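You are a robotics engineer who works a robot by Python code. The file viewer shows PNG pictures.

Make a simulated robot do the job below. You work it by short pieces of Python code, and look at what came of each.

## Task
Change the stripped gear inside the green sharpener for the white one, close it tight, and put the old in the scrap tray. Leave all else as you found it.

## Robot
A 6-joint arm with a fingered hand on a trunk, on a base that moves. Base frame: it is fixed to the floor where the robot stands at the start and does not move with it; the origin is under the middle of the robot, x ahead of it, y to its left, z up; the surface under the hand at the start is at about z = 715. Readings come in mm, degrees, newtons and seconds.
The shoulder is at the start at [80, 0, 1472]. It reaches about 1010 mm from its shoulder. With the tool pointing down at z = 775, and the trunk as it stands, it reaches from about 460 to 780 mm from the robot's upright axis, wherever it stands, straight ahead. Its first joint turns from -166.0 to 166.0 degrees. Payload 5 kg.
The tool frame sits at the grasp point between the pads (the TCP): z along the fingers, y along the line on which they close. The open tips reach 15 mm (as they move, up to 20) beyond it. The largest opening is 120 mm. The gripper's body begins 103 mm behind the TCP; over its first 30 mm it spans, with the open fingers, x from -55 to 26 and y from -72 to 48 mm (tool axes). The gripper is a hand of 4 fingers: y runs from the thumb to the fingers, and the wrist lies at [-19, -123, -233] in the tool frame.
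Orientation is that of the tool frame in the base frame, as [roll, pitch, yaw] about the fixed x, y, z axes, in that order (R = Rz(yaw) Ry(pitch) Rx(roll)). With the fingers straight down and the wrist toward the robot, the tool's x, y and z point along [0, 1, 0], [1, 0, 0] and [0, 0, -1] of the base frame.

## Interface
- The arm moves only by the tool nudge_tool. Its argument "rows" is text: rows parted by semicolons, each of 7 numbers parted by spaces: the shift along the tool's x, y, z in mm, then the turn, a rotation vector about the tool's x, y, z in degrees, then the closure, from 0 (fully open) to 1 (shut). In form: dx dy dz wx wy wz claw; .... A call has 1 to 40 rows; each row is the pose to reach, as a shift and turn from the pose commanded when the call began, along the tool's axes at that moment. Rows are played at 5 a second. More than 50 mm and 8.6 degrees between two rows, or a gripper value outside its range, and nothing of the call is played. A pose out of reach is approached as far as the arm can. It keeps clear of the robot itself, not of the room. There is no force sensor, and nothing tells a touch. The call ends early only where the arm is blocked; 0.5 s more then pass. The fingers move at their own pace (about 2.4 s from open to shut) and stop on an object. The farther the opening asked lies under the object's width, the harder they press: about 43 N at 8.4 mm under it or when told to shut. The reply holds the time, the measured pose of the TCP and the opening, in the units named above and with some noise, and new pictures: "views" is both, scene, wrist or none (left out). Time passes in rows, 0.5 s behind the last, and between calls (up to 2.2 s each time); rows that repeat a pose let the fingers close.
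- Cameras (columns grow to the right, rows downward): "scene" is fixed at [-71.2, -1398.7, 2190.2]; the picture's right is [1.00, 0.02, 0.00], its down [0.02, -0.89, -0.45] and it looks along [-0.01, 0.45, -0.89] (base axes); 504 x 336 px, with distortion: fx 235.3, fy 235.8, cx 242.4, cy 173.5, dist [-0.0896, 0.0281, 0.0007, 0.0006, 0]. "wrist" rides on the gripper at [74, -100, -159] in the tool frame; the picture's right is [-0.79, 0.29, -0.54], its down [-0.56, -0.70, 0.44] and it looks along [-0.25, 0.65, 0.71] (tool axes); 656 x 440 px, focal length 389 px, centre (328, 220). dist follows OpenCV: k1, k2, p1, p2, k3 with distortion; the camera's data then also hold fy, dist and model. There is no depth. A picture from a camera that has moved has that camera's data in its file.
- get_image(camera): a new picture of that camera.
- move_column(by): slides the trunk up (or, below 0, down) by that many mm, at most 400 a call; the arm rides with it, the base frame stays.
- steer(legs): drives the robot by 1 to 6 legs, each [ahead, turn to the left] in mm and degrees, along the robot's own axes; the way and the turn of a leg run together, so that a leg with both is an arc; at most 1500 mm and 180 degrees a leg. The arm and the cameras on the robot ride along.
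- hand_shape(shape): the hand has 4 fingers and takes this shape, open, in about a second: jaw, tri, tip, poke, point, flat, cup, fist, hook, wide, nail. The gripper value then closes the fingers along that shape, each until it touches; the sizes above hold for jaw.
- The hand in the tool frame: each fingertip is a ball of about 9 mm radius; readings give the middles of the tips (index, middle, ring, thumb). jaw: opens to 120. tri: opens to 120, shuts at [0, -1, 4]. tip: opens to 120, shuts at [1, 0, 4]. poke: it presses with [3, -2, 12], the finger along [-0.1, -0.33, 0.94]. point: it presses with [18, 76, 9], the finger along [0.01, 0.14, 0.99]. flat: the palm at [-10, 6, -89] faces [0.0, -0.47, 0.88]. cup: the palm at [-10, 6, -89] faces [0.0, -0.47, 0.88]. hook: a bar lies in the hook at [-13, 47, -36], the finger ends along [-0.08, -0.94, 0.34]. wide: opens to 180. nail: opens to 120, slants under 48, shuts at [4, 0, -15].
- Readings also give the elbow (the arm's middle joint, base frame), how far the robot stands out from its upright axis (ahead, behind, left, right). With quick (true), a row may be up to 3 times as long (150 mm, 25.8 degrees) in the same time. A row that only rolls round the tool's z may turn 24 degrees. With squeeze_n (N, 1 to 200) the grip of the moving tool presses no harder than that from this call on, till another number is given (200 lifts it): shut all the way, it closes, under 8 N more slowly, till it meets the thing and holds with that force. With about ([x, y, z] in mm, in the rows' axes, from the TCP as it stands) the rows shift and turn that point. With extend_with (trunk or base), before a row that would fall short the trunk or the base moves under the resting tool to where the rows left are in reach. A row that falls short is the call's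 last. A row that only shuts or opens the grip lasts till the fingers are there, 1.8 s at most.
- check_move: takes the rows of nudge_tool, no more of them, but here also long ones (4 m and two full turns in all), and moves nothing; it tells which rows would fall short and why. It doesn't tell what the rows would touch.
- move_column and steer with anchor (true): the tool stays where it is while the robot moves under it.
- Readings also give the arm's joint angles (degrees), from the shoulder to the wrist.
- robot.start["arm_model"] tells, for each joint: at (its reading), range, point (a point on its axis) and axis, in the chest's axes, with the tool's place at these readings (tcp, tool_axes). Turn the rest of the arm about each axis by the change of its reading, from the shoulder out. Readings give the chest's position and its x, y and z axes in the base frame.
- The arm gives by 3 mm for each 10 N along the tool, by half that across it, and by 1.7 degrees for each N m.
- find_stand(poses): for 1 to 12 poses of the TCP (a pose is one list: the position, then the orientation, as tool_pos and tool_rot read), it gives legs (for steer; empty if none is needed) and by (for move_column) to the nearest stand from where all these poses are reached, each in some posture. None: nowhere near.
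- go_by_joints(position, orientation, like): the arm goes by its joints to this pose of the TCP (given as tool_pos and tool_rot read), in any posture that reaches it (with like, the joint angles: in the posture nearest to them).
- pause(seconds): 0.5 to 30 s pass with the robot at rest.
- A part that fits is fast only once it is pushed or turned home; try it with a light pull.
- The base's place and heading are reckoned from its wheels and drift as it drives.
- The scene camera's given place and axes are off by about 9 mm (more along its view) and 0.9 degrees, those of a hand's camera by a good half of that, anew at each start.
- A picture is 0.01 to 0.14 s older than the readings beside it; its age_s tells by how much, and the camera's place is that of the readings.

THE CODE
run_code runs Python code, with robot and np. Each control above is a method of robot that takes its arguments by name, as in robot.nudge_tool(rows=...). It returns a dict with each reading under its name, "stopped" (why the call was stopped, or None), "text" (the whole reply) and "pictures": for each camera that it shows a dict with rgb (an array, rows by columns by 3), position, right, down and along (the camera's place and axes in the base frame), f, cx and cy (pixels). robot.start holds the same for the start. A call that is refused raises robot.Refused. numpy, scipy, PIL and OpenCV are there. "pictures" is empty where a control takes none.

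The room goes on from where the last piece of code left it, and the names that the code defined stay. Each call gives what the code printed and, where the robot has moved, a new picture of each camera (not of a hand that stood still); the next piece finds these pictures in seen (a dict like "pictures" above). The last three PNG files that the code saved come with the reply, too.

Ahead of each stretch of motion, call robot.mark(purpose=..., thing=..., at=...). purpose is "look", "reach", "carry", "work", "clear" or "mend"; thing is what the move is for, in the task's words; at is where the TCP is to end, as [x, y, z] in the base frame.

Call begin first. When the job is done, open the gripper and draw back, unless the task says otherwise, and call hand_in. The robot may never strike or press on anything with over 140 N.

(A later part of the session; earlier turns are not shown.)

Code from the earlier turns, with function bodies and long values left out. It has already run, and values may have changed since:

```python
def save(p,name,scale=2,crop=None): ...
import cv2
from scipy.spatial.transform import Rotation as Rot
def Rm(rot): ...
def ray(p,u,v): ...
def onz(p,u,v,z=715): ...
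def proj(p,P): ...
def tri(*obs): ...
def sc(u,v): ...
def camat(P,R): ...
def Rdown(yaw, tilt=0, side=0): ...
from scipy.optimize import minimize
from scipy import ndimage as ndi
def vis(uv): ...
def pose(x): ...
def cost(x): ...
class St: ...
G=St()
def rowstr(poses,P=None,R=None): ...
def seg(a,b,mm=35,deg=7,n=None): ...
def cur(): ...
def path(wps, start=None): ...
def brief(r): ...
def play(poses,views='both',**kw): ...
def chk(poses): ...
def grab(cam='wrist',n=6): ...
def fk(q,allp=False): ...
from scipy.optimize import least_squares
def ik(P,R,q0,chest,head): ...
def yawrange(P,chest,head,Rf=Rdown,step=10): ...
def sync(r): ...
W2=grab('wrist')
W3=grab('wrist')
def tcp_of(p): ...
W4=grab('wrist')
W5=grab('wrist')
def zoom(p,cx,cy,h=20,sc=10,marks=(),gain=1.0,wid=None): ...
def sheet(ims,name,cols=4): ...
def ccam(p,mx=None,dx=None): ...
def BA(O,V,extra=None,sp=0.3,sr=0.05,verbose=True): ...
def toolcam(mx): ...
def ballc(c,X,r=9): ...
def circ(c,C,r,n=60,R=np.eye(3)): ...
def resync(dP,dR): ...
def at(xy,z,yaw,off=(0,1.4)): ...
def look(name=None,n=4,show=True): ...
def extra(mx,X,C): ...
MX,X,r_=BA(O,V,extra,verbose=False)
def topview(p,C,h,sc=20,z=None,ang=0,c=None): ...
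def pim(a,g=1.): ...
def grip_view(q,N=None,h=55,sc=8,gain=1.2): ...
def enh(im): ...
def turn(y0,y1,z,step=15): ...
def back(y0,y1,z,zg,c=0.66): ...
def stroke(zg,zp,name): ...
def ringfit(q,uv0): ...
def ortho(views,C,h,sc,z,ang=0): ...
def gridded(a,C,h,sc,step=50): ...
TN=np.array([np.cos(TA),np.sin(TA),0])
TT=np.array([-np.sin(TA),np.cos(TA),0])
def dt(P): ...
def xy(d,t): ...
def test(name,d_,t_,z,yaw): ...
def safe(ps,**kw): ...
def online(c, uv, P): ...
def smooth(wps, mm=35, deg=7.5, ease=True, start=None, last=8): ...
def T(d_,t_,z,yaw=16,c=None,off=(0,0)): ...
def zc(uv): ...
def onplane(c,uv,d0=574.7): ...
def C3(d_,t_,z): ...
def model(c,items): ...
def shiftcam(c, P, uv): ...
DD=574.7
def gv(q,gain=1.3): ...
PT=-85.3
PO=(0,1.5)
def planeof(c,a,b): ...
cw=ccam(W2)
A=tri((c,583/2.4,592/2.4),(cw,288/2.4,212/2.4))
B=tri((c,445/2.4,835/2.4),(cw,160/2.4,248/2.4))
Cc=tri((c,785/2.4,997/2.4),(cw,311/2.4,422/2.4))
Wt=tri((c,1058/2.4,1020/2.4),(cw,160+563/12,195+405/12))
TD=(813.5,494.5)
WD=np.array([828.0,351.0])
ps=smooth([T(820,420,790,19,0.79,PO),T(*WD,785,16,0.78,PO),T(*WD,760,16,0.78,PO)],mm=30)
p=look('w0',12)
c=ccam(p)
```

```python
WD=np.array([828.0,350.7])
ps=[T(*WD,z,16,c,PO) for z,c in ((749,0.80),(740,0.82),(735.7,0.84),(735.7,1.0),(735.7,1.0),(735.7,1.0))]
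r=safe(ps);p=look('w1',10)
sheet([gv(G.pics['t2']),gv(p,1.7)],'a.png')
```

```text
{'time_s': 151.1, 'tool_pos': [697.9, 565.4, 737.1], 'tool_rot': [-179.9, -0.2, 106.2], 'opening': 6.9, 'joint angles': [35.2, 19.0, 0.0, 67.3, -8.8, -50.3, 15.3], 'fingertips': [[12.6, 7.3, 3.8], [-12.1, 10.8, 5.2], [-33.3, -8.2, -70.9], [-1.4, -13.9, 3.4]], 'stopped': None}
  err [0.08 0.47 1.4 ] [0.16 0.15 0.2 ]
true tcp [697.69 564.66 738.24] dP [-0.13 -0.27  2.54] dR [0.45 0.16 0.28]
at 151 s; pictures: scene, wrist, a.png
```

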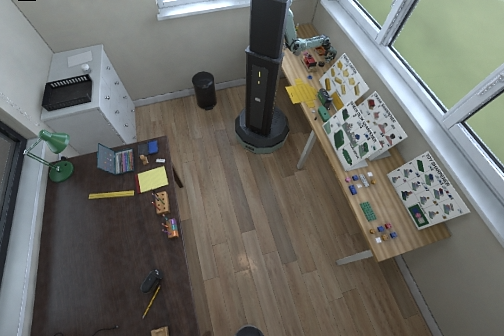

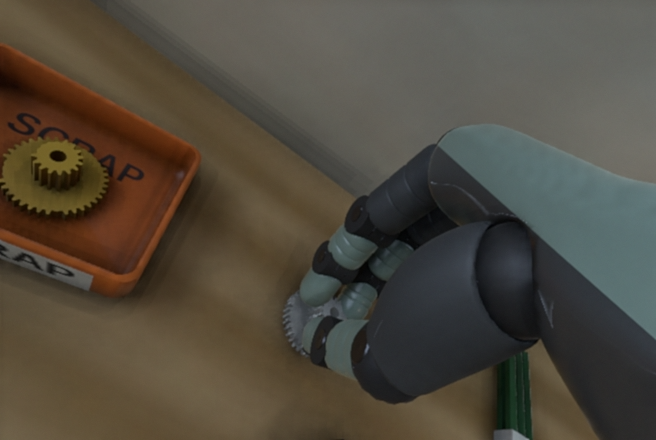

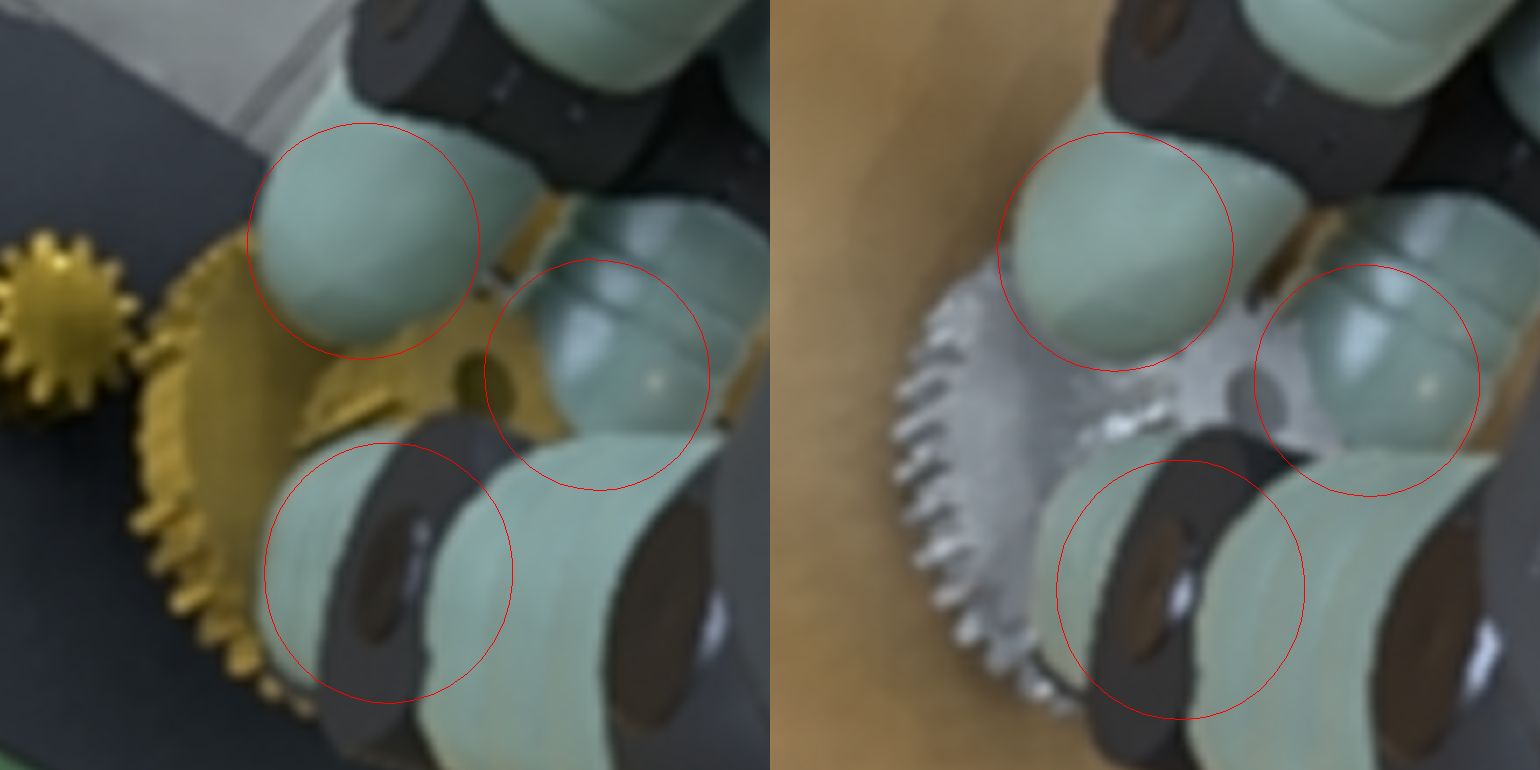

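```python
robot.mark(purpose='carry',thing='white gear (onto the pin in the green sharpener)',at=[*xy(DD,PT),799])
r=safe([T(*WD,z,16,1.0,PO) for z in (739,747,760)]);p=look('w2',6)
sheet([gv(G.pics['w1'],1.7),gv(p,1.7)],'a.png')
```

```text
{'time_s': 152.2, 'tool_pos': [698.5, 565.9, 763.4], 'tool_rot': [-180.0, -0.4, 106.2], 'opening': 6.5, 'joint angles': [35.2, 18.4, 0.0, 72.3, -8.2, -54.6, 14.4], 'fingertips': [[11.5, 8.4, 4.9], [-12.1, 10.8, 5.2], [-34.2, -5.8, -77.5], [-1.4, -13.9, 3.4]], 'stopped': None}
  err [0.68 0.97 3.4 ] [0.38 0.11 0.2 ]
true tcp [696.09 565.29 761.72] dP [-1.73  0.37  1.72] dR [0.55 0.08 0.27]
at 152 s; pictures: scene, wrist, a.png
```

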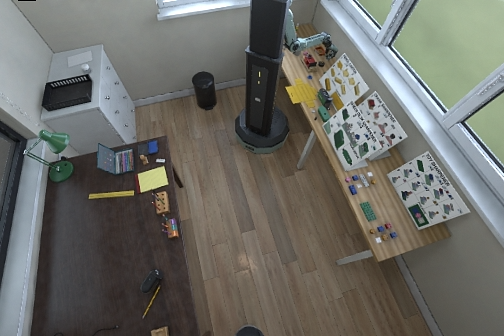

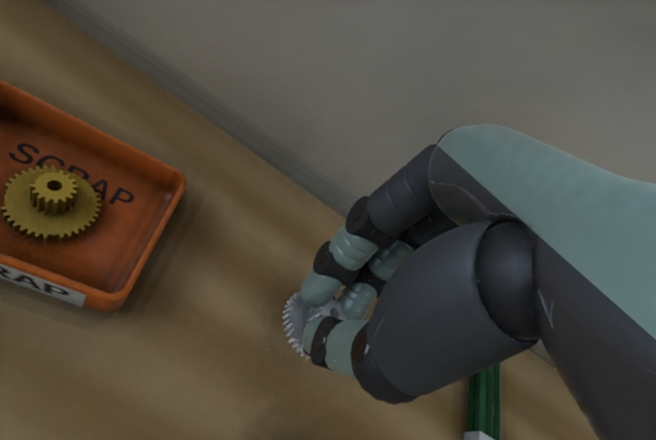

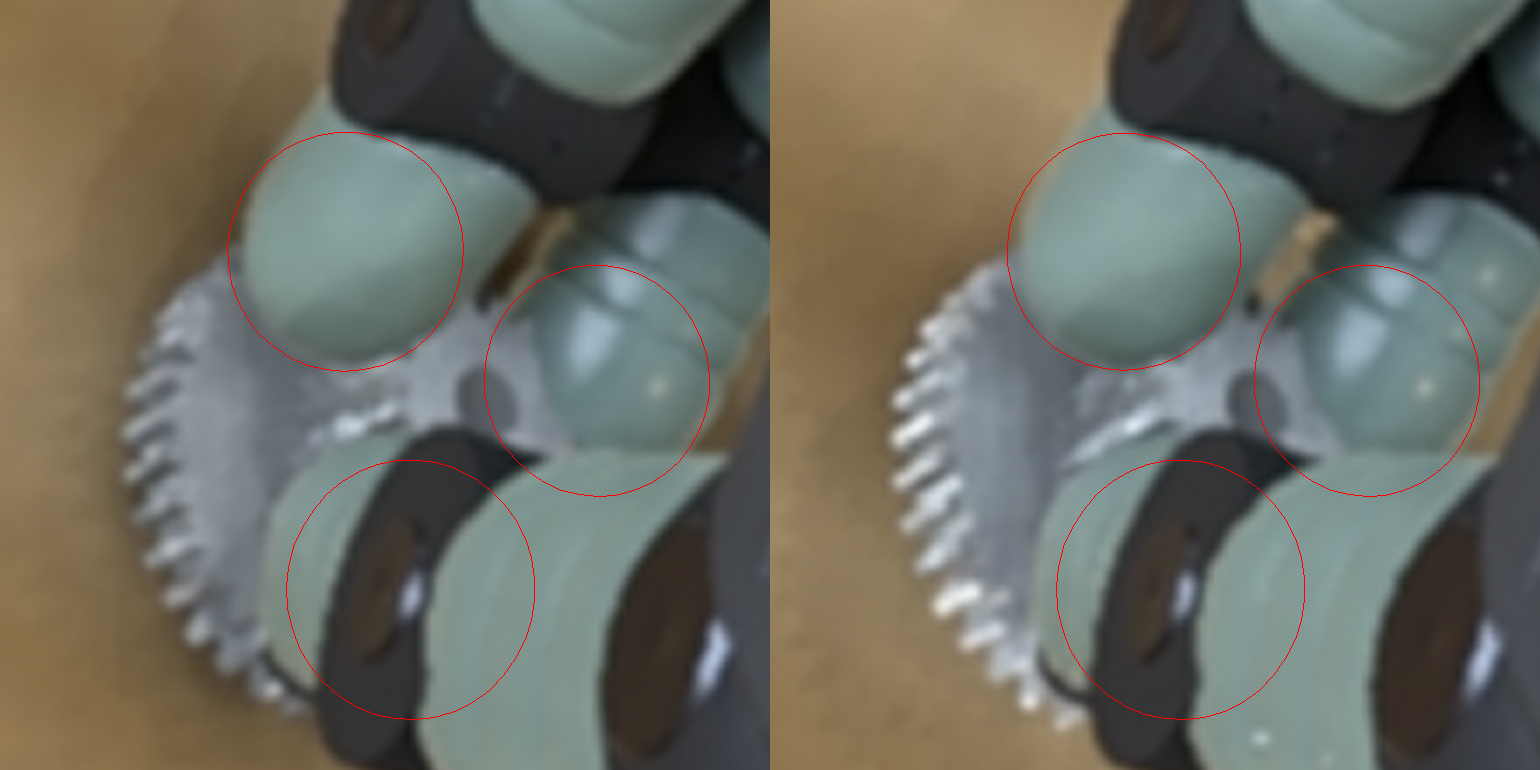

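```python
ps=smooth([T(810,345,850,16,1.0,PO),T(740,310,878,16,1.0,PO),T(590,200,875,16,1.0,PO),T(DD,PT+10,862,16,1.0,PO),T(DD,PT,850,16,1.0,PO),T(DD,PT,834,16,1.0,PO)],mm=38)
print([ (dt(q[0]).round().tolist(),round(q[0][2])) for q in ps])
r=safe(ps);p=look('w3',12)
items=[(-115.2,809,6.8),(-60.2,785,7),(-85.2,801,2),(-85.2,777.5,4)]
zoom(p,300,315,h=60,wid=75,sc=10,gain=1.2,marks=model(ccam(p),items)).save('a.png')
```

```text
[([823.0, 350.0], 779), ([815.0, 347.0], 815), ([799.0, 340.0], 847), ([770.0, 326.0], 865), ([739.0, 307.0], 873), ([708.0, 287.0], 876), ([678.0, 266.0], 877), ([649.0, 243.0], 876), ([625.0, 215.0], 875), ([607.0, 183.0], 874), ([594.0, 148.0], 872), ([586.0, 112.0], 871), ([582.0, 76.0], 869), ([580.0, 39.0], 867), ([578.0, 2.0], 865), ([575.0, -35.0], 863), ([574.0, -72.0], 859), ([573.0, -85.0], 843), ([573.0, -85.0], 834)]
{'time_s': 156.4, 'tool_pos': [576.4, 75.3, 836.5], 'tool_rot': [-180.0, -0.4, 106.2], 'opening': 4.6, 'joint angles': [101.0, 5.3, 0.0, 102.5, 29.4, -85.1, -50.5], 'fingertips': [[11.5, 8.4, 4.9], [-10.3, 10.9, 5.1], [-34.2, -5.8, -77.5], [-1.4, -13.9, 3.4]], 'stopped': None}
  err [ 1.89 -0.7   2.5 ] [0.38 0.11 0.2 ]
true tcp [574.58  76.6  835.5 ] dP [0.07 0.6  1.5 ] dR [0.4  0.2  0.27]
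at 156 s; pictures: scene, wrist, a.png
```

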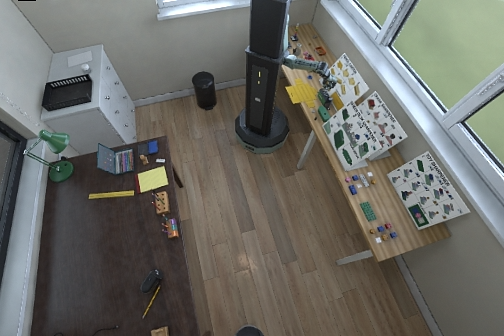

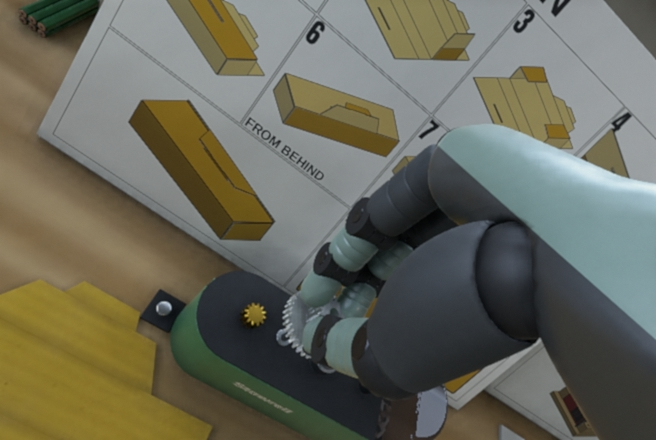

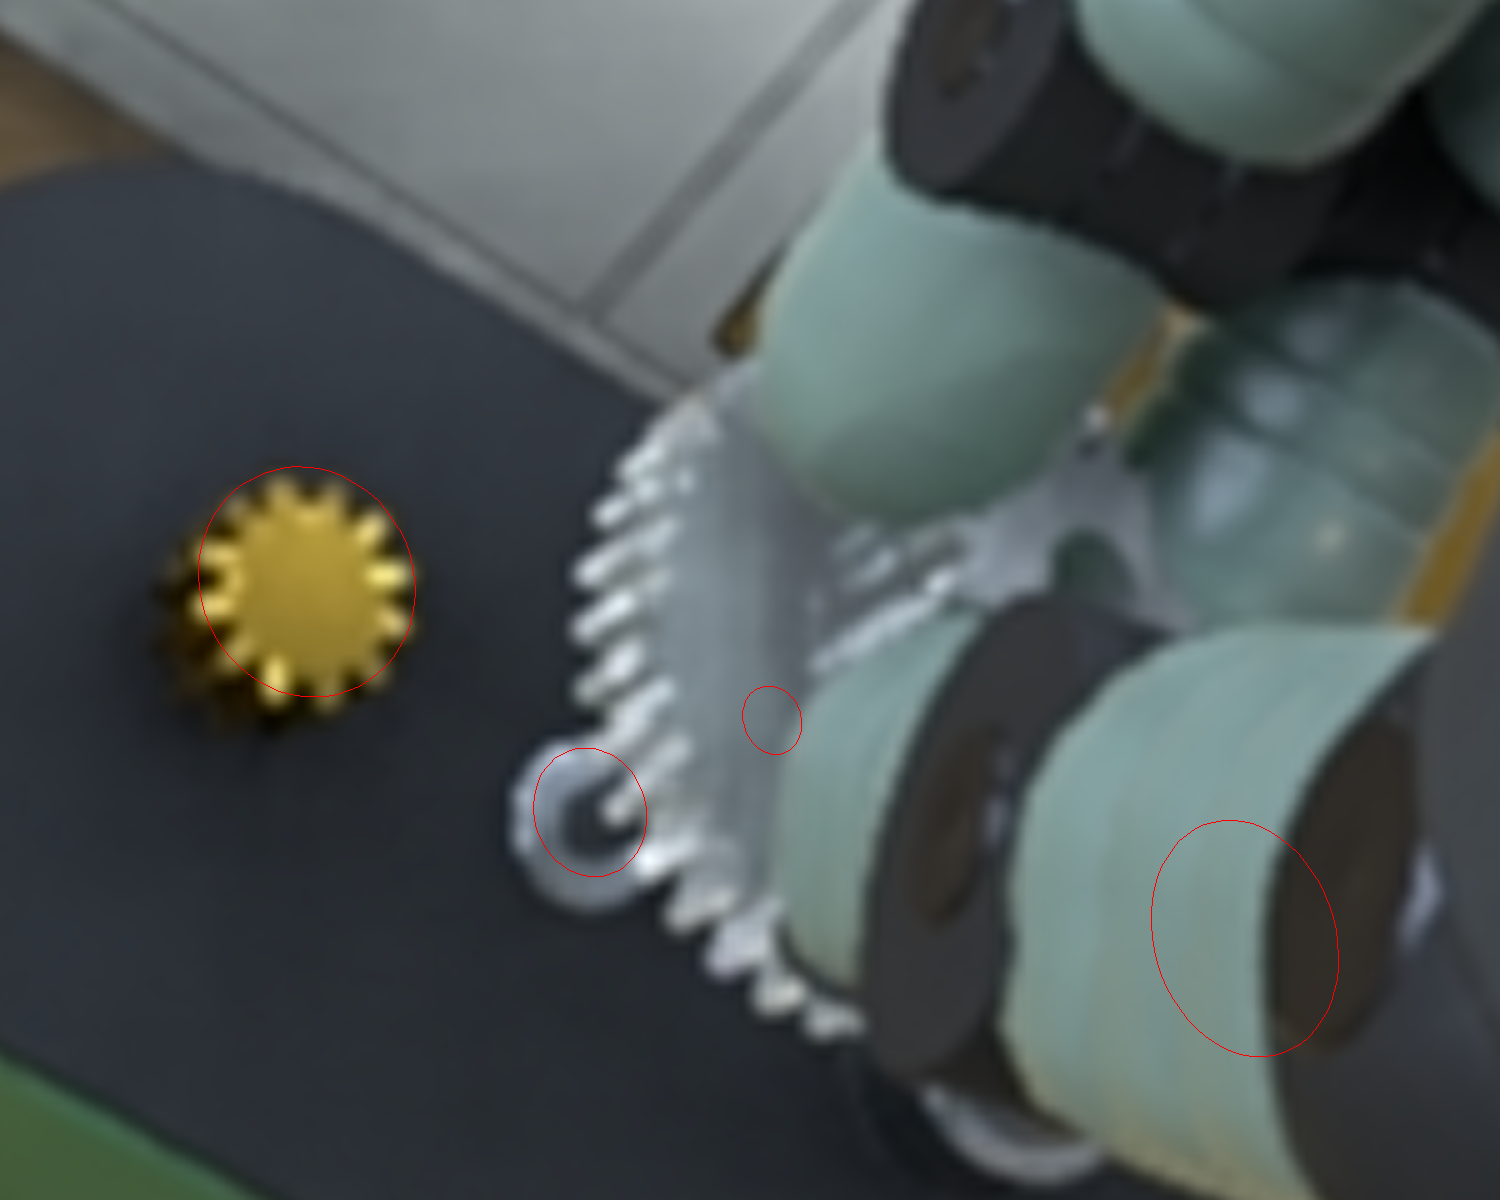

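```python
SP=np.array([X[n] for n in ('x7','xfa','fa1','fa2','fa3','fa4','x8','b7','b7b','b6')])
sc0=SP.mean(0);sn=np.linalg.svd(SP-sc0)[2][2];sn*=np.sign(sn[2]);print(sc0,sn,(SP-sc0)@sn)
def mkplane(o,n,e1): 
    n=n/np.linalg.norm(n);e1=e1-n*(e1@n);e1/=np.linalg.norm(e1);return dict(o=np.array(o,float),e1=e1,e2=np.cross(n,e1),n=n)
PL=dict(sheet=mkplane(sc0,sn,-TT),table=mkplane(C3(500,0,716.3),np.array([0,0,1.]),-TT),front=mkplane(C3(DD-28.6,-100,745),-TN,-TT),screw=mkplane(C3(DD,0,720),np.array([0,0,1.]),-TT))
def patch(p,c,pl,Pc,h=9,res=0.6):
    g=(np.arange(-int(h/res),int(h/res)+1))*res
    Q=Pc+g[None,:,None]*pl['e1']-g[:,None,None]*pl['e2']-c['position']
    zz=Q@c['along'];u=c['cx']+c['f']*(Q@c['right'])/zz-.5;v=c['cy']+c['f']*(Q@c['down'])/zz-.5
    if u.min()<2 or v.min()<2 or u.max()>653 or v.max()>437 or zz.min()<=0: return None
    if 'gray' not in p: p['gray']=np.log(p['rgbf'].astype(np.float32)+10)
    return cv2.remap(p['gray'],u.astype(np.float32),v.astype(np.float32),cv2.INTER_CUBIC)
def match(tpl,p,c,pl,Pc,h=9,s=4.2,res=0.6,thr=0.9):
    big=patch(p,c,pl,Pc,h+s,res)
    if big is None: return None
    m=cv2.matchTemplate(big,tpl,cv2.TM_CCOEFF_NORMED);_,mv,_,(x,y)=cv2.minMaxLoc(m)
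    if mv<thr or x in(0,m.shape[1]-1) or y in(0,m.shape[0]-1): return None
    w=m[y-1:y+2,x-1:x+2].astype(float)
    gx=(w[1,2]-w[1,0])/2;gy=(w[2,1]-w[0,1])/2;H=np.array([[w[1,2]+w[1,0]-2*w[1,1],(w[2,2]+w[0,0]-w[0,2]-w[2,0])/4],[0,w[2,1]+w[0,1]-2*w[1,1]]]);H[1,0]=H[0,1]
    if np.linalg.eigvalsh(H).max()>-0.004: return None
    d=-np.linalg.solve(H,[gx,gy])
    if np.abs(d).max()>1: return None
    k=(m.shape[0]-1)/2
    return proj(c,Pc+(x+d[0]-k)*res*pl['e1']-(y+d[1]-k)*res*pl['e2'])
def hit(c,uv,pl):
    o,d=ray(c,*uv);return o+d*((pl['o']-o)@pl['n'])/(d@pl['n'])
def feats(p,pln,poly,n):
    mk=np.zeros((440,656),np.uint8);cv2.fillPoly(mk,[np.array(poly)],255)
    g=cv2.cvtColor(p['rgb'],cv2.COLOR_RGB2GRAY);pts=cv2.goodFeaturesToTrack(g,n,0.03,14,mask=mk,blockSize=5)[:,0]+.5
    c=ccam(p);out=[]
    for uv in pts:
        Pc=hit(c,uv,PL[pln]);t=patch(p,c,PL[pln],Pc)
        if t is not None: out.append(dict(pl=pln,P=Pc,tpl=t))
    return out
b0=G.pics['b0']
LM=feats(b0,'sheet',[(30,10),(620,10),(620,130),(470,100),(400,130),(330,200),(270,245),(220,215),(15,95)],60)
LM+=feats(G.pics['c3'],'sheet',[(200,110),(330,20),(560,20),(540,100),(440,105),(320,200),(225,170)],22)
LM+=feats(b0,'table',[(5,235),(60,240),(105,300),(185,400),(160,435),(5,435)],6)
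LM+=feats(b0,'front',[(195,352),(265,385),(258,398),(190,365)],3)
LM+=feats(b0,'screw',[(108,268),(138,268),(138,298),(108,298)],2)
print(len(LM))
FR=dict(W3=W3,W4=W4,W5=W5,**{k:G.pics[k] for k in ('g3','g5','g6','c0','c1','c2','c3','c4','c5','b0','b1','b2','b3','t0','t1','t2','w3')})
OB={}
for k,p in FR.items():
    c=ccam(p);OB[k]={}
    for i,l in enumerate(LM):
        uv=match(l['tpl'],p,c,PL[l['pl']],l['P'])
        if uv is not None: OB[k][i]=uv
print({k:len(v) for k,v in OB.items()})
```

```text
[698.22  40.99 809.07] [-0.83 -0.22  0.51] [-2.47  0.17  1.12 -1.13 -0.54 -0.35  1.21  0.7   1.81 -0.52]
81
{'W3': 73, 'W4': 26, 'W5': 7, 'g3': 7, 'g5': 21, 'g6': 23, 'c0': 61, 'c1': 53, 'c2': 61, 'c3': 48, 'c4': 1, 'c5': 8, 'b0': 62, 'b1': 56, 'b2': 55, 'b3': 60, 't0': 58, 't1': 47, 't2': 57, 'w3': 51}
at 156 s; pictures: none, as the robot has not moved
```

```python
from scipy.sparse import lil_matrix
def projN(c,Xs):
    q=Xs-c['position'];z=q@c['along'];return np.c_[c['cx']+c['f']*(q@c['right'])/z,c['cy']+c['f']*(q@c['down'])/z]
def bigBA(FR,OB,X0,sig=0.25):
    ks=list(FR);ids=[i for i in X0 if sum(i in OB[k] for k in ks)>=2];ix={i:j for j,i in enumerate(ids)}
    ob={k:([ix[i] for i in OB[k] if i in ix],np.array([OB[k][i] for i in OB[k] if i in ix]).reshape(-1,2)) for k in ks}
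    nk=len(ks);Xp=np.array([X0[i] for i in ids])
    def f(x):
        mx=x[:6];dx=x[6:6+6*nk].reshape(-1,6);Xs=x[6+6*nk:].reshape(-1,3)
        res=[((projN(ccam(FR[k],mx,dx[j]),Xs[ob[k][0]])-ob[k][1])/sig).ravel() for j,k in enumerate(ks)]
        return np.concatenate(res+[(dx/[.7,.7,.7,.1,.1,.1]).ravel(),(mx-[0,0,-6.5,0,0,0])/[4,4,.3,.4,.4,.4],((Xs-Xp)/15).ravel()])
    x0=np.r_[MX,np.zeros(6*nk),Xp.ravel()]
    S=lil_matrix((len(f(x0)),len(x0)));row=0
    for j,k in enumerate(ks):
        for i in ob[k][0]:
            S[row:row+2,:6]=1;S[row:row+2,6+6*j:12+6*j]=1;S[row:row+2,6+6*nk+3*i:9+6*nk+3*i]=1;row+=2
    for j in range(6*nk): S[row,6+j]=1;row+=1
    for j in range(6): S[row,j]=1;row+=1
    for j in range(3*len(ids)): S[row,6+6*nk+j]=1;row+=1
    from scipy.optimize._numdiff import approx_derivative,group_columns
    grp=group_columns(S.tocsc());x=x0
    for it in range(12):
        r=f(x);J=approx_derivative(f,x,method='2-point',abs_step=1e-3,sparsity=(S.tocsc(),grp)).toarray()
        w=1/np.sqrt(1+(r/2)**2) if it>1 else np.ones_like(r)
        H=(J*w[:,None]).T@J;x=x-np.linalg.solve(H,(J*w[:,None]).T@r)
    r=f(x);sd=np.sqrt(np.diag(np.linalg.inv(H)))
    print('mount',x[:6],sd[:6],'median res px',np.median(np.abs(r[:row-6*nk-6-3*len(ids)]))*sig)
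    return x[:6],dict(zip(ks,x[6:6+6*nk].reshape(-1,6))),dict(zip(ids,x[6+6*nk:].reshape(-1,3)))
X0={i:l['P'] for i,l in enumerate(LM)}
mx,DX,XL=bigBA(FR,OB,X0)
SP=np.array([XL[i] for i in XL if LM[i]['pl']=='sheet']);sc0=SP.mean(0);sn=np.linalg.svd(SP-sc0)[2][2];sn*=np.sign(sn[2]);print(sc0,sn,np.std((SP-sc0)@sn))
print({i:(LM[i]['pl'],dt(XL[i]),XL[i][2].round(1)) for i in XL if LM[i]['pl']!='sheet'})
for k in DX: print(k,DX[k])
```

```text
mount [ 6.47  0.18 -6.43 -0.19 -0.09 -0.04] [0.6  0.52 0.3  0.07 0.11 0.16] median res px 0.029878278175388573
[708.62 101.54 856.58] [-0.84 -0.22  0.5 ] 0.16606051652466863
{71: ('table', array([554.  , -11.44]), np.float64(718.4)), 72: ('table', array([525.93, -40.89]), np.float64(718.4)), 73: ('table', array([523.43, -84.34]), np.float64(718.4)), 74: ('table', array([552.47, -24.99]), np.float64(717.9)), 75: ('table', array([564.68,  33.91]), np.float64(718.4)), 76: ('front', array([544.77, -78.09]), np.float64(751.3)), 77: ('front', array([ 544.82, -118.15]), np.float64(755.5)), 78: ('front', array([ 544.82, -107.19]), np.float64(750.1)), 79: ('screw', array([575.66, -20.76]), np.float64(722.6)), 80: ('screw', array([570.71, -14.62]), np.float64(721.4))}
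W3 [-0.29 -0.29  0.09  0.01  0.08  0.01]
W4 [ 0.   -0.08 -0.1  -0.02  0.03  0.02]
W5 [ 0.4  -0.86 -0.16 -0.02 -0.01 -0.04]
g3 [ 0.35  0.13 -0.11 -0.01  0.02  0.02]
g5 [-0.93  0.25  0.21 -0.06 -0.03  0.01]
g6 [-1.22  0.52 -0.51  0.07  0.05  0.04]
c0 [ 0.24 -0.14  0.87 -0.02 -0.02  0.02]
c1 [-0.68  0.64 -0.53 -0.01  0.01  0.01]
c2 [ 0.52  0.42 -0.21  0.04  0.02 -0.06]
c3 [-0.59  0.75  0.58  0.03 -0.03 -0.02]
c4 [ 0.5  -0.64 -0.    0.    0.   -0.02]
c5 [ 0.3  -0.13 -0.02 -0.01 -0.01 -0.01]
b0 [-0.45 -0.42  0.79 -0.03  0.   -0.05]
b1 [ 1.09  0.22 -0.62  0.02 -0.03 -0.03]
b2 [ 0.09  0.76 -0.26 -0.03 -0.03  0.06]
b3 [-0.65 -0.02  0.07 -0.04 -0.03 -0.02]
t0 [ 0.09 -1.61 -0.5  -0.1  -0.    0.07]
t1 [ 0.77 -0.42  0.08  0.01  0.    0.02]
t2 [-0.05  1.87 -0.37  0.07 -0.   -0.05]
w3 [ 0.48 -0.54  0.45  0.13  0.03  0.02]
at 156 s; pictures: none, as the robot has not moved
```

```python
MX=mx.copy()
PL['sheet']=mkplane(sc0,sn,-TT);PL['table']['o'][2]=718.4
for k in FR: FR[k]['dx']=DX[k]
def cam(p): return ccam(p,MX,p.get('dx'))
def pose(p):
    P,R=tcp_of(p);dx=p.get('dx',np.zeros(6));return P+dx[:3],Rot.from_rotvec(dx[3:],degrees=True).as_matrix()@R
LM2=[]
for i,l in enumerate(LM):
    if i not in XL: continue
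    src=[k for k in ('b0','c3','W3') if i in OB[k]]
    if not src: continue
    t=patch(FR[src[0]],cam(FR[src[0]]),PL[l['pl']],XL[i])
    if t is not None: LM2.append(dict(pl=l['pl'],P=XL[i],tpl=t))
def register(p,verbose=True):
    p.pop('dx',None)
    for it in range(2):
        c=cam(p);ms=[(l['P'],match(l['tpl'],p,c,PL[l['pl']],l['P'])) for l in LM2];ms=[m for m in ms if m[1] is not None]
        if len(ms)<4: print('too few',len(ms));return
        Xs=np.array([m[0] for m in ms]);U=np.array([m[1] for m in ms])
        r=least_squares(lambda d:np.r_[((projN(ccam(p,MX,d),Xs)-U)/.15).ravel(),d/[.7,.7,.7,.1,.1,.1]],np.zeros(6),loss='soft_l1',f_scale=2)
        p['dx']=r.x
    if verbose:
        P,R=pose(p);print('reg n',len(ms),'tcp',dt(P),P[2].round(2),end=' ')
        if 'cmd' in p: print('minus cmd',dt(P-p['cmd'][0]),(P-p['cmd'][0])[2].round(2),Rot.from_matrix(R@p['cmd'][1].T).as_rotvec(degrees=True))
for k in ('g3','c0','c1','c2','b0','b1','b2','b3','t0','t1','t2','w3'): print(k,end=' ');register(FR[k])
ims=[]
for k in ('c3','c5','b0','b1','b2','b3','t0','t1'):
    c=cam(FR[k]);uv=proj(c,C3(DD,-85.2,801));ims.append(zoom(FR[k],*uv,h=10,sc=20,marks=[uv,circ(c,C3(DD,-85.2,798.5),2.75)]))
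sheet(ims,'a.png',4)
```

```text
g3 reg n 8 tcp [ 574.69 -154.98] 823.38 minus cmd [ 0.56 -0.75] 1.38 [-0.02  0.15 -0.08]
c0 reg n 61 tcp [575.59 -98.1 ] 827.27 minus cmd [ 0.89 -0.1 ] -0.73 [ 0.53  0.22 -0.12]
c1 reg n 51 tcp [576.71 -98.51] 800.87 minus cmd [ 1.01 -0.51] -0.13 [ 0.47  0.14 -0.18]
c2 reg n 61 tcp [577.25 -97.85] 823.93 minus cmd [0.05 0.15] -0.07 [ 0.43  0.1  -0.19]
b0 reg n 62 tcp [ 575.43 -115.21] 821.62 minus cmd [0.03 0.09] -0.38 [ 0.44  0.34 -0.06]
b1 reg n 55 tcp [ 575.3  -115.53] 804.5 minus cmd [-0.1  -0.23] -0.0 [ 0.4   0.25 -0.08]
b2 reg n 56 tcp [ 573.33 -116.29] 805.56 minus cmd [-1.07 -0.99] 0.36 [ 0.41  0.26 -0.09]
b3 reg n 61 tcp [ 573.24 -115.84] 815.99 minus cmd [-0.66 -0.54] -0.01 [ 0.35  0.22 -0.11]
t0 reg n 58 tcp [573.1  -85.43] 817.04 minus cmd [-0.1  -0.13] -0.96 [ 0.46  0.32 -0.07]
t1 reg n 43 tcp [573.3 -85.9] 798.85 minus cmd [ 0.1 -0.6] -0.15 [ 0.4   0.3  -0.06]
t2 reg n 59 tcp [572.71 -85.58] 811.19 minus cmd [-0.49 -0.28] 0.19 [ 0.41  0.28 -0.07]
w3 reg n 51 tcp [573.74 -85.44] 835.87 minus cmd [ 0.54 -0.14] 1.87 [0.55 0.2  0.31]
at 156 s; pictures: a.png
```

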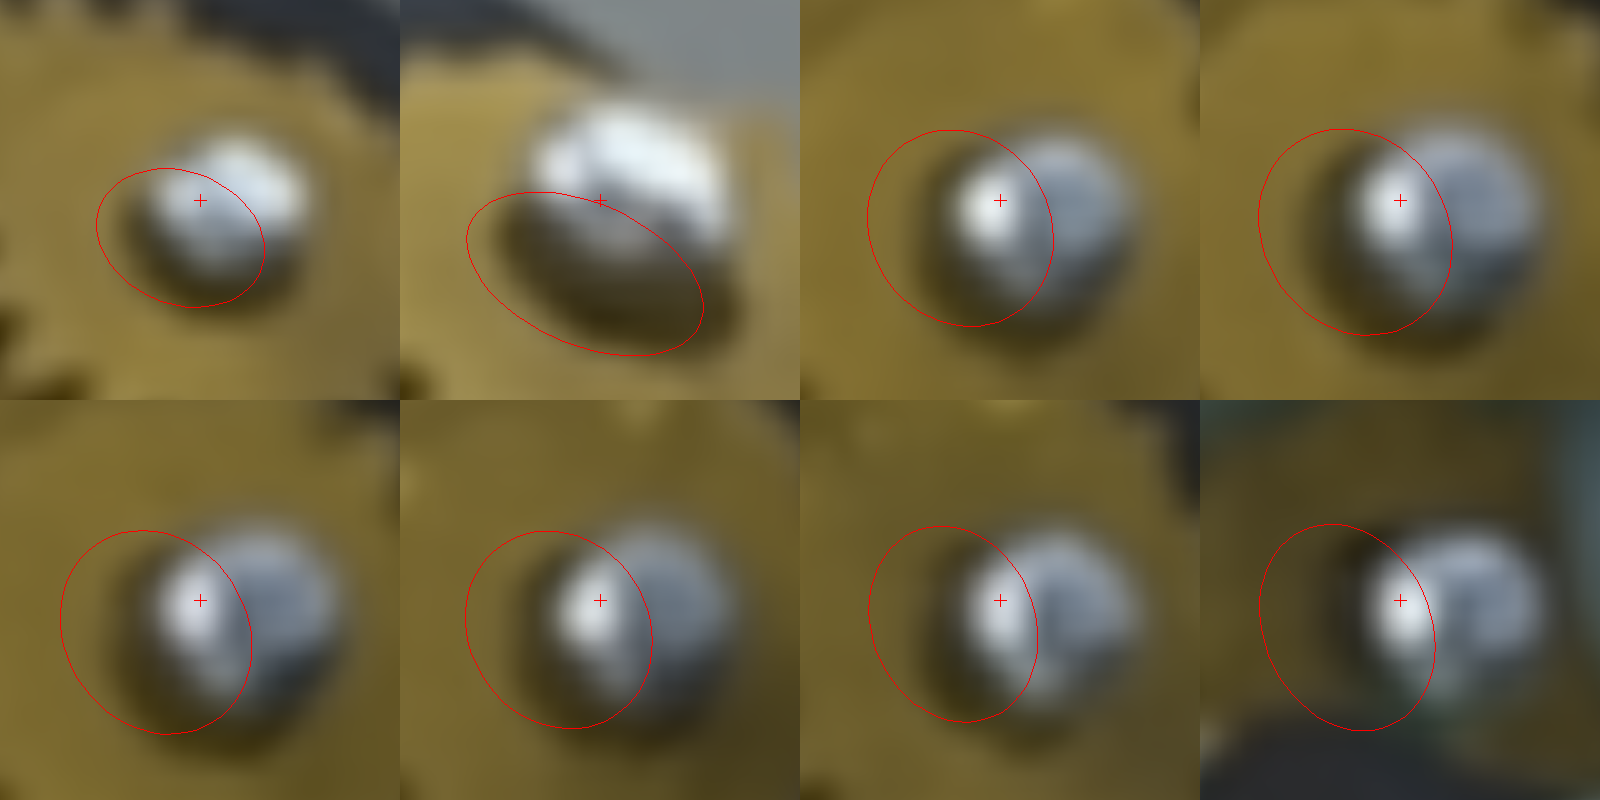

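```python
obs=[]
for k,d in dict(c3=(29,12),c5=(32,7),b0=(51,27),b1=(47,26),t0=(54,27),b2=(48,26),b3=(50,27)).items():
    c=cam(FR[k]);obs.append((c,*(proj(c,C3(DD,-85.2,798.5))+np.array(d)/20)))
PIN,e=tri(*obs);print('bore top',dt(PIN),PIN[2],e)
def blob(p,uv,r,fn):
    a=p['rgbf'];yy,xx=np.mgrid[:440,:656]+.5
    for _ in range(3):
        w=fn(a)*(np.hypot(xx-uv[0],yy-uv[1])<r);uv=np.array([(w*xx).sum(),(w*yy).sum()])/w.sum()
    return uv
dark=lambda a:np.clip((90-a.mean(2))/50,0,1)
obs=[]
for k,uv,r in (('c3',zc((1138,556)),7),('b0',(190+918/7,225+672/7),8.5),('b1',(220+942/8,235+610/8),9.5),('c5',(413/2.4,156/2.4),7)):
    u=blob(FR[k],np.array(uv),r,dark);obs.append((cam(FR[k]),*u))
TUBE,e=tri(*obs);print('tube',dt(TUBE),TUBE[2],e)
sheet([pim(topview(FR[k],C3(DD,-62,785.5),11,18,ang=16,c=cam(FR[k])),1.2) for k in ('c3','c5','b0','t0','t1','t2','w3')],'a.png',4)
```

```text
bore top [574.11 -86.39] 799.716502803445 [0.1, 0.1, 0.1, 0.1, 0.1, 0.1, 0.1]
tube [ 574.44 -116.15] 810.3403989833748 [0.1, 0.0, 0.1, 0.1]
at 156 s; pictures: a.png
```

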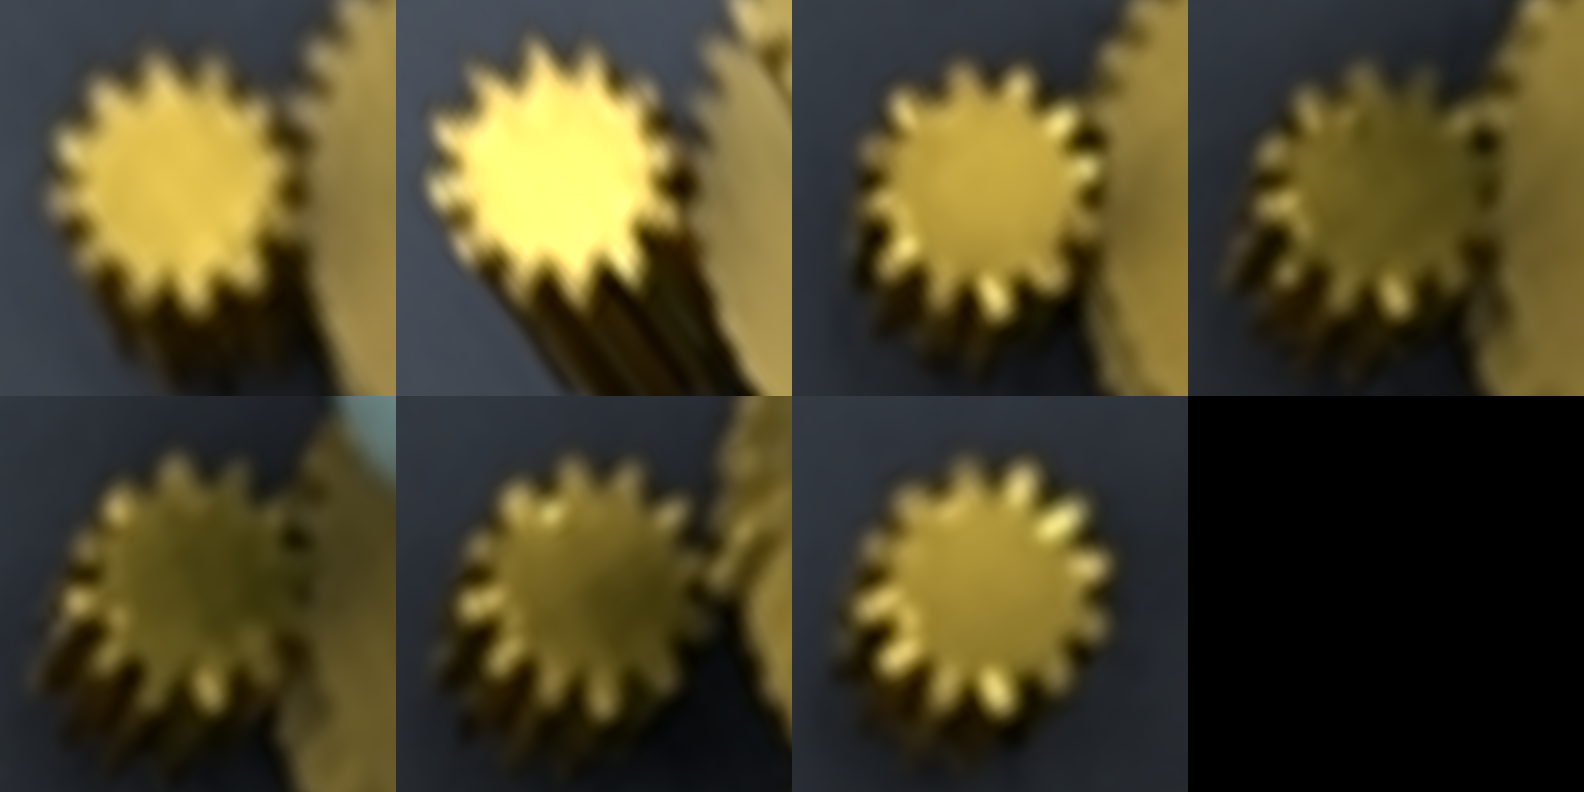

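```python
def gearpoly(N,ro,ph,tipw=0.7,rootw=2.0,h=2.2):
    pts=[]
    for k in range(N):
        a=np.radians(ph)+2*np.pi*k/N
        for rr,w in ((ro-h,-rootw),(ro,-tipw),(ro,tipw),(ro-h,rootw)):
            b=a+w/2/rr;pts.append((rr*np.cos(b),rr*np.sin(b)))
    return np.array(pts)
def gframe(x):   # x: bore top (world), tilt about world x,y (deg)
    return np.array(x[:3]),Rot.from_rotvec([x[3],x[4],0],degrees=True).as_matrix()
def gmarks(c,x,ph,H=20.5,W=6,N=38,ro=20,rb=2.75):
    o,R=gframe(x);g=gearpoly(N,ro,ph);g=np.vstack([g,g[:1]])
    return [projN(c,o+np.c_[g,np.full(len(g),-z)]@R.T) for z in (H,H-W)]+[circ(c,o,rb,R=R)]
def silh(c,x,ph,box,H=20.5,W=6,N=38,ro=20,ss=8):
    o,R=gframe(x);g=gearpoly(N,ro,ph);x0,y0,x1,y1=box
    A,B=[((projN(c,o+np.c_[g,np.full(len(g),-z)]@R.T)-[x0,y0])*ss-.5) for z in (H,H-W)]
    im=np.zeros(((y1-y0)*ss,(x1-x0)*ss),np.uint8);A=(A*16).round().astype(np.int32);B=(B*16).round().astype(np.int32)
    cv2.fillPoly(im,[A],255,shift=4);cv2.fillPoly(im,[B],255,shift=4)
    for i in range(len(g)): cv2.fillConvexPoly(im,np.array([A[i-1],A[i],B[i],B[i-1]]),255,shift=4)
    return cv2.resize(cv2.GaussianBlur(im.astype(np.float32)/255,(0,0),ss*.6),(x1-x0,y1-y0),interpolation=cv2.INTER_AREA)
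# old gear on the pin as a reference for the model's size
q=FR['b0'];c=cam(q)
a=zoom(q,255,310,h=45,wid=50,sc=9,gain=1.3,marks=gmarks(c,[*PIN,0,0],0,H=20))
q=FR['t2'];c=cam(q);P2,R2=pose(q);P1,R1=pose(FR['t1']);inh=R1.T@(PIN-P1);print('old bore top in hand',inh)
b=zoom(q,310,315,h=45,wid=45,sc=9,gain=1.3,marks=gmarks(c,[*(P2+R2@inh),0,0],0,H=20))
sheet([a,b],'a.png')
q=FR['w3'];c=cam(q);P3,R3=pose(q);o,d=ray(c,334.3,313.1)
for dz in (-1,0,1):
    z=(P3+R3@inh)[2]+dz;Q=o+d*(z-o[2])/d[2];print(dz,dt(Q),R3.T@(Q-P3))
Q=o+d*((P3+R3@inh)[2]-o[2])/d[2]
zoom(q,310,315,h=45,wid=45,sc=12,gain=1.2,marks=gmarks(c,[*Q,0,0],0,H=20)).save('b.png')
```

```text
old bore top in hand [-0.48  0.81 -0.87]
-1 [574.52 -87.15] [-1.71  0.76  0.11]
0 [573.91 -86.67] [-1.22  0.16 -0.88]
1 [573.3  -86.19] [-0.73 -0.45 -1.88]
at 156 s; pictures: a.png, b.png
```

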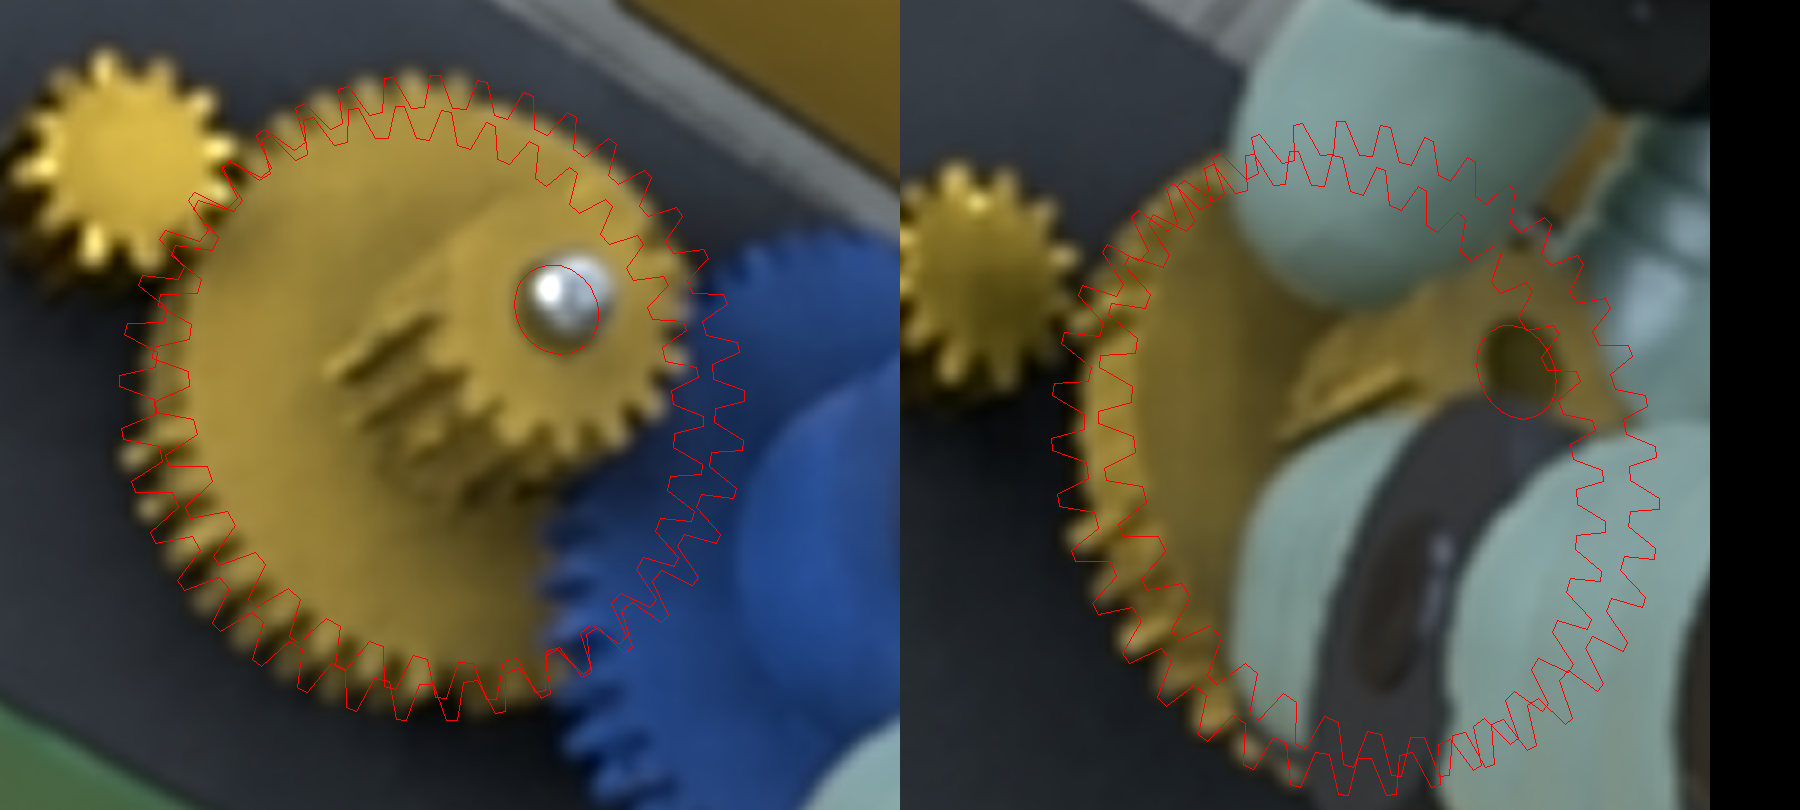

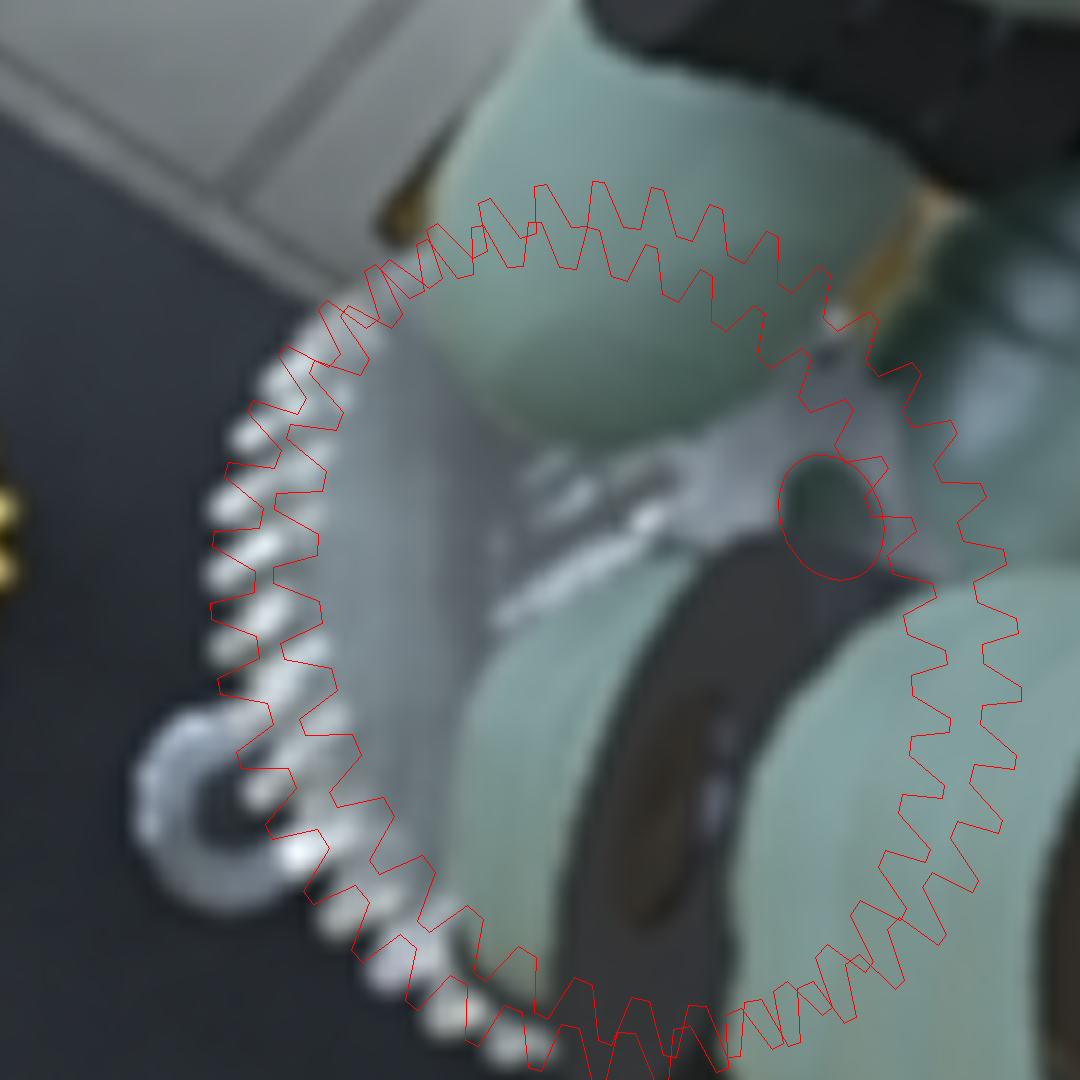

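```python
def fitgear(q,x0,box,mask,val,ph0s,**kw):
    c=cam(q);best=None
    def f(y):
        m=silh(c,[x0[0],x0[1],x0[2],y[0],y[1]],y[2],box,**kw)
        A=np.c_[m[mask],np.ones(mask.sum())];co=np.linalg.lstsq(A,val[mask],rcond=None)[0]
        return np.sum((A@co-val[mask])**2)/mask.sum()
    for ph in ph0s:
        r=minimize(f,[0,0,ph],method='Nelder-Mead',options=dict(initial_simplex=np.array([[0,0,ph],[1,0,ph],[0,1,ph],[0,0,ph+1]]),xatol=.05,fatol=.05))
        if best is None or r.fun<best.fun: best=r
    return best
q=FR['w3'];box=(275,288,320,365);g=q['rgbf'].mean(2)[box[1]:box[3],box[0]:box[2]]
m0=silh(cam(q),[*Q,0,0],5,box,H=20);yy,xx=np.mgrid[box[1]:box[3],box[0]:box[2]]
d_in=ndi.distance_transform_edt(m0>.5);d_out=ndi.distance_transform_edt(m0<=.5)
mask=(d_in<2)&(d_out<4)&(yy>296)&(yy<359)&(xx<306)&(np.hypot(xx-284,yy-337)>10)
b=fitgear(q,Q,box,mask,np.clip(g,40,130),(2,5,8),H=20);print(b.x,b.fun)
gx=[*Q,b.x[0],b.x[1]];o,R_=gframe(gx);bot=o+R_@[0,0,-20];print('bottom bore',dt(bot),bot[2],'teeth at',(b.x[2]+np.arange(10,13)*360/38))
zoom(q,310,315,h=45,wid=45,sc=12,gain=1.2,marks=gmarks(cam(q),gx,b.x[2],H=20)[:1]).save('b.png')
```

```text
[0.94 2.33 4.35] 99.61723012545627
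bottom bore [573.22 -86.13] 816.7559595051522 teeth at [ 99.09 108.56 118.04]
at 156 s; pictures: b.png
```

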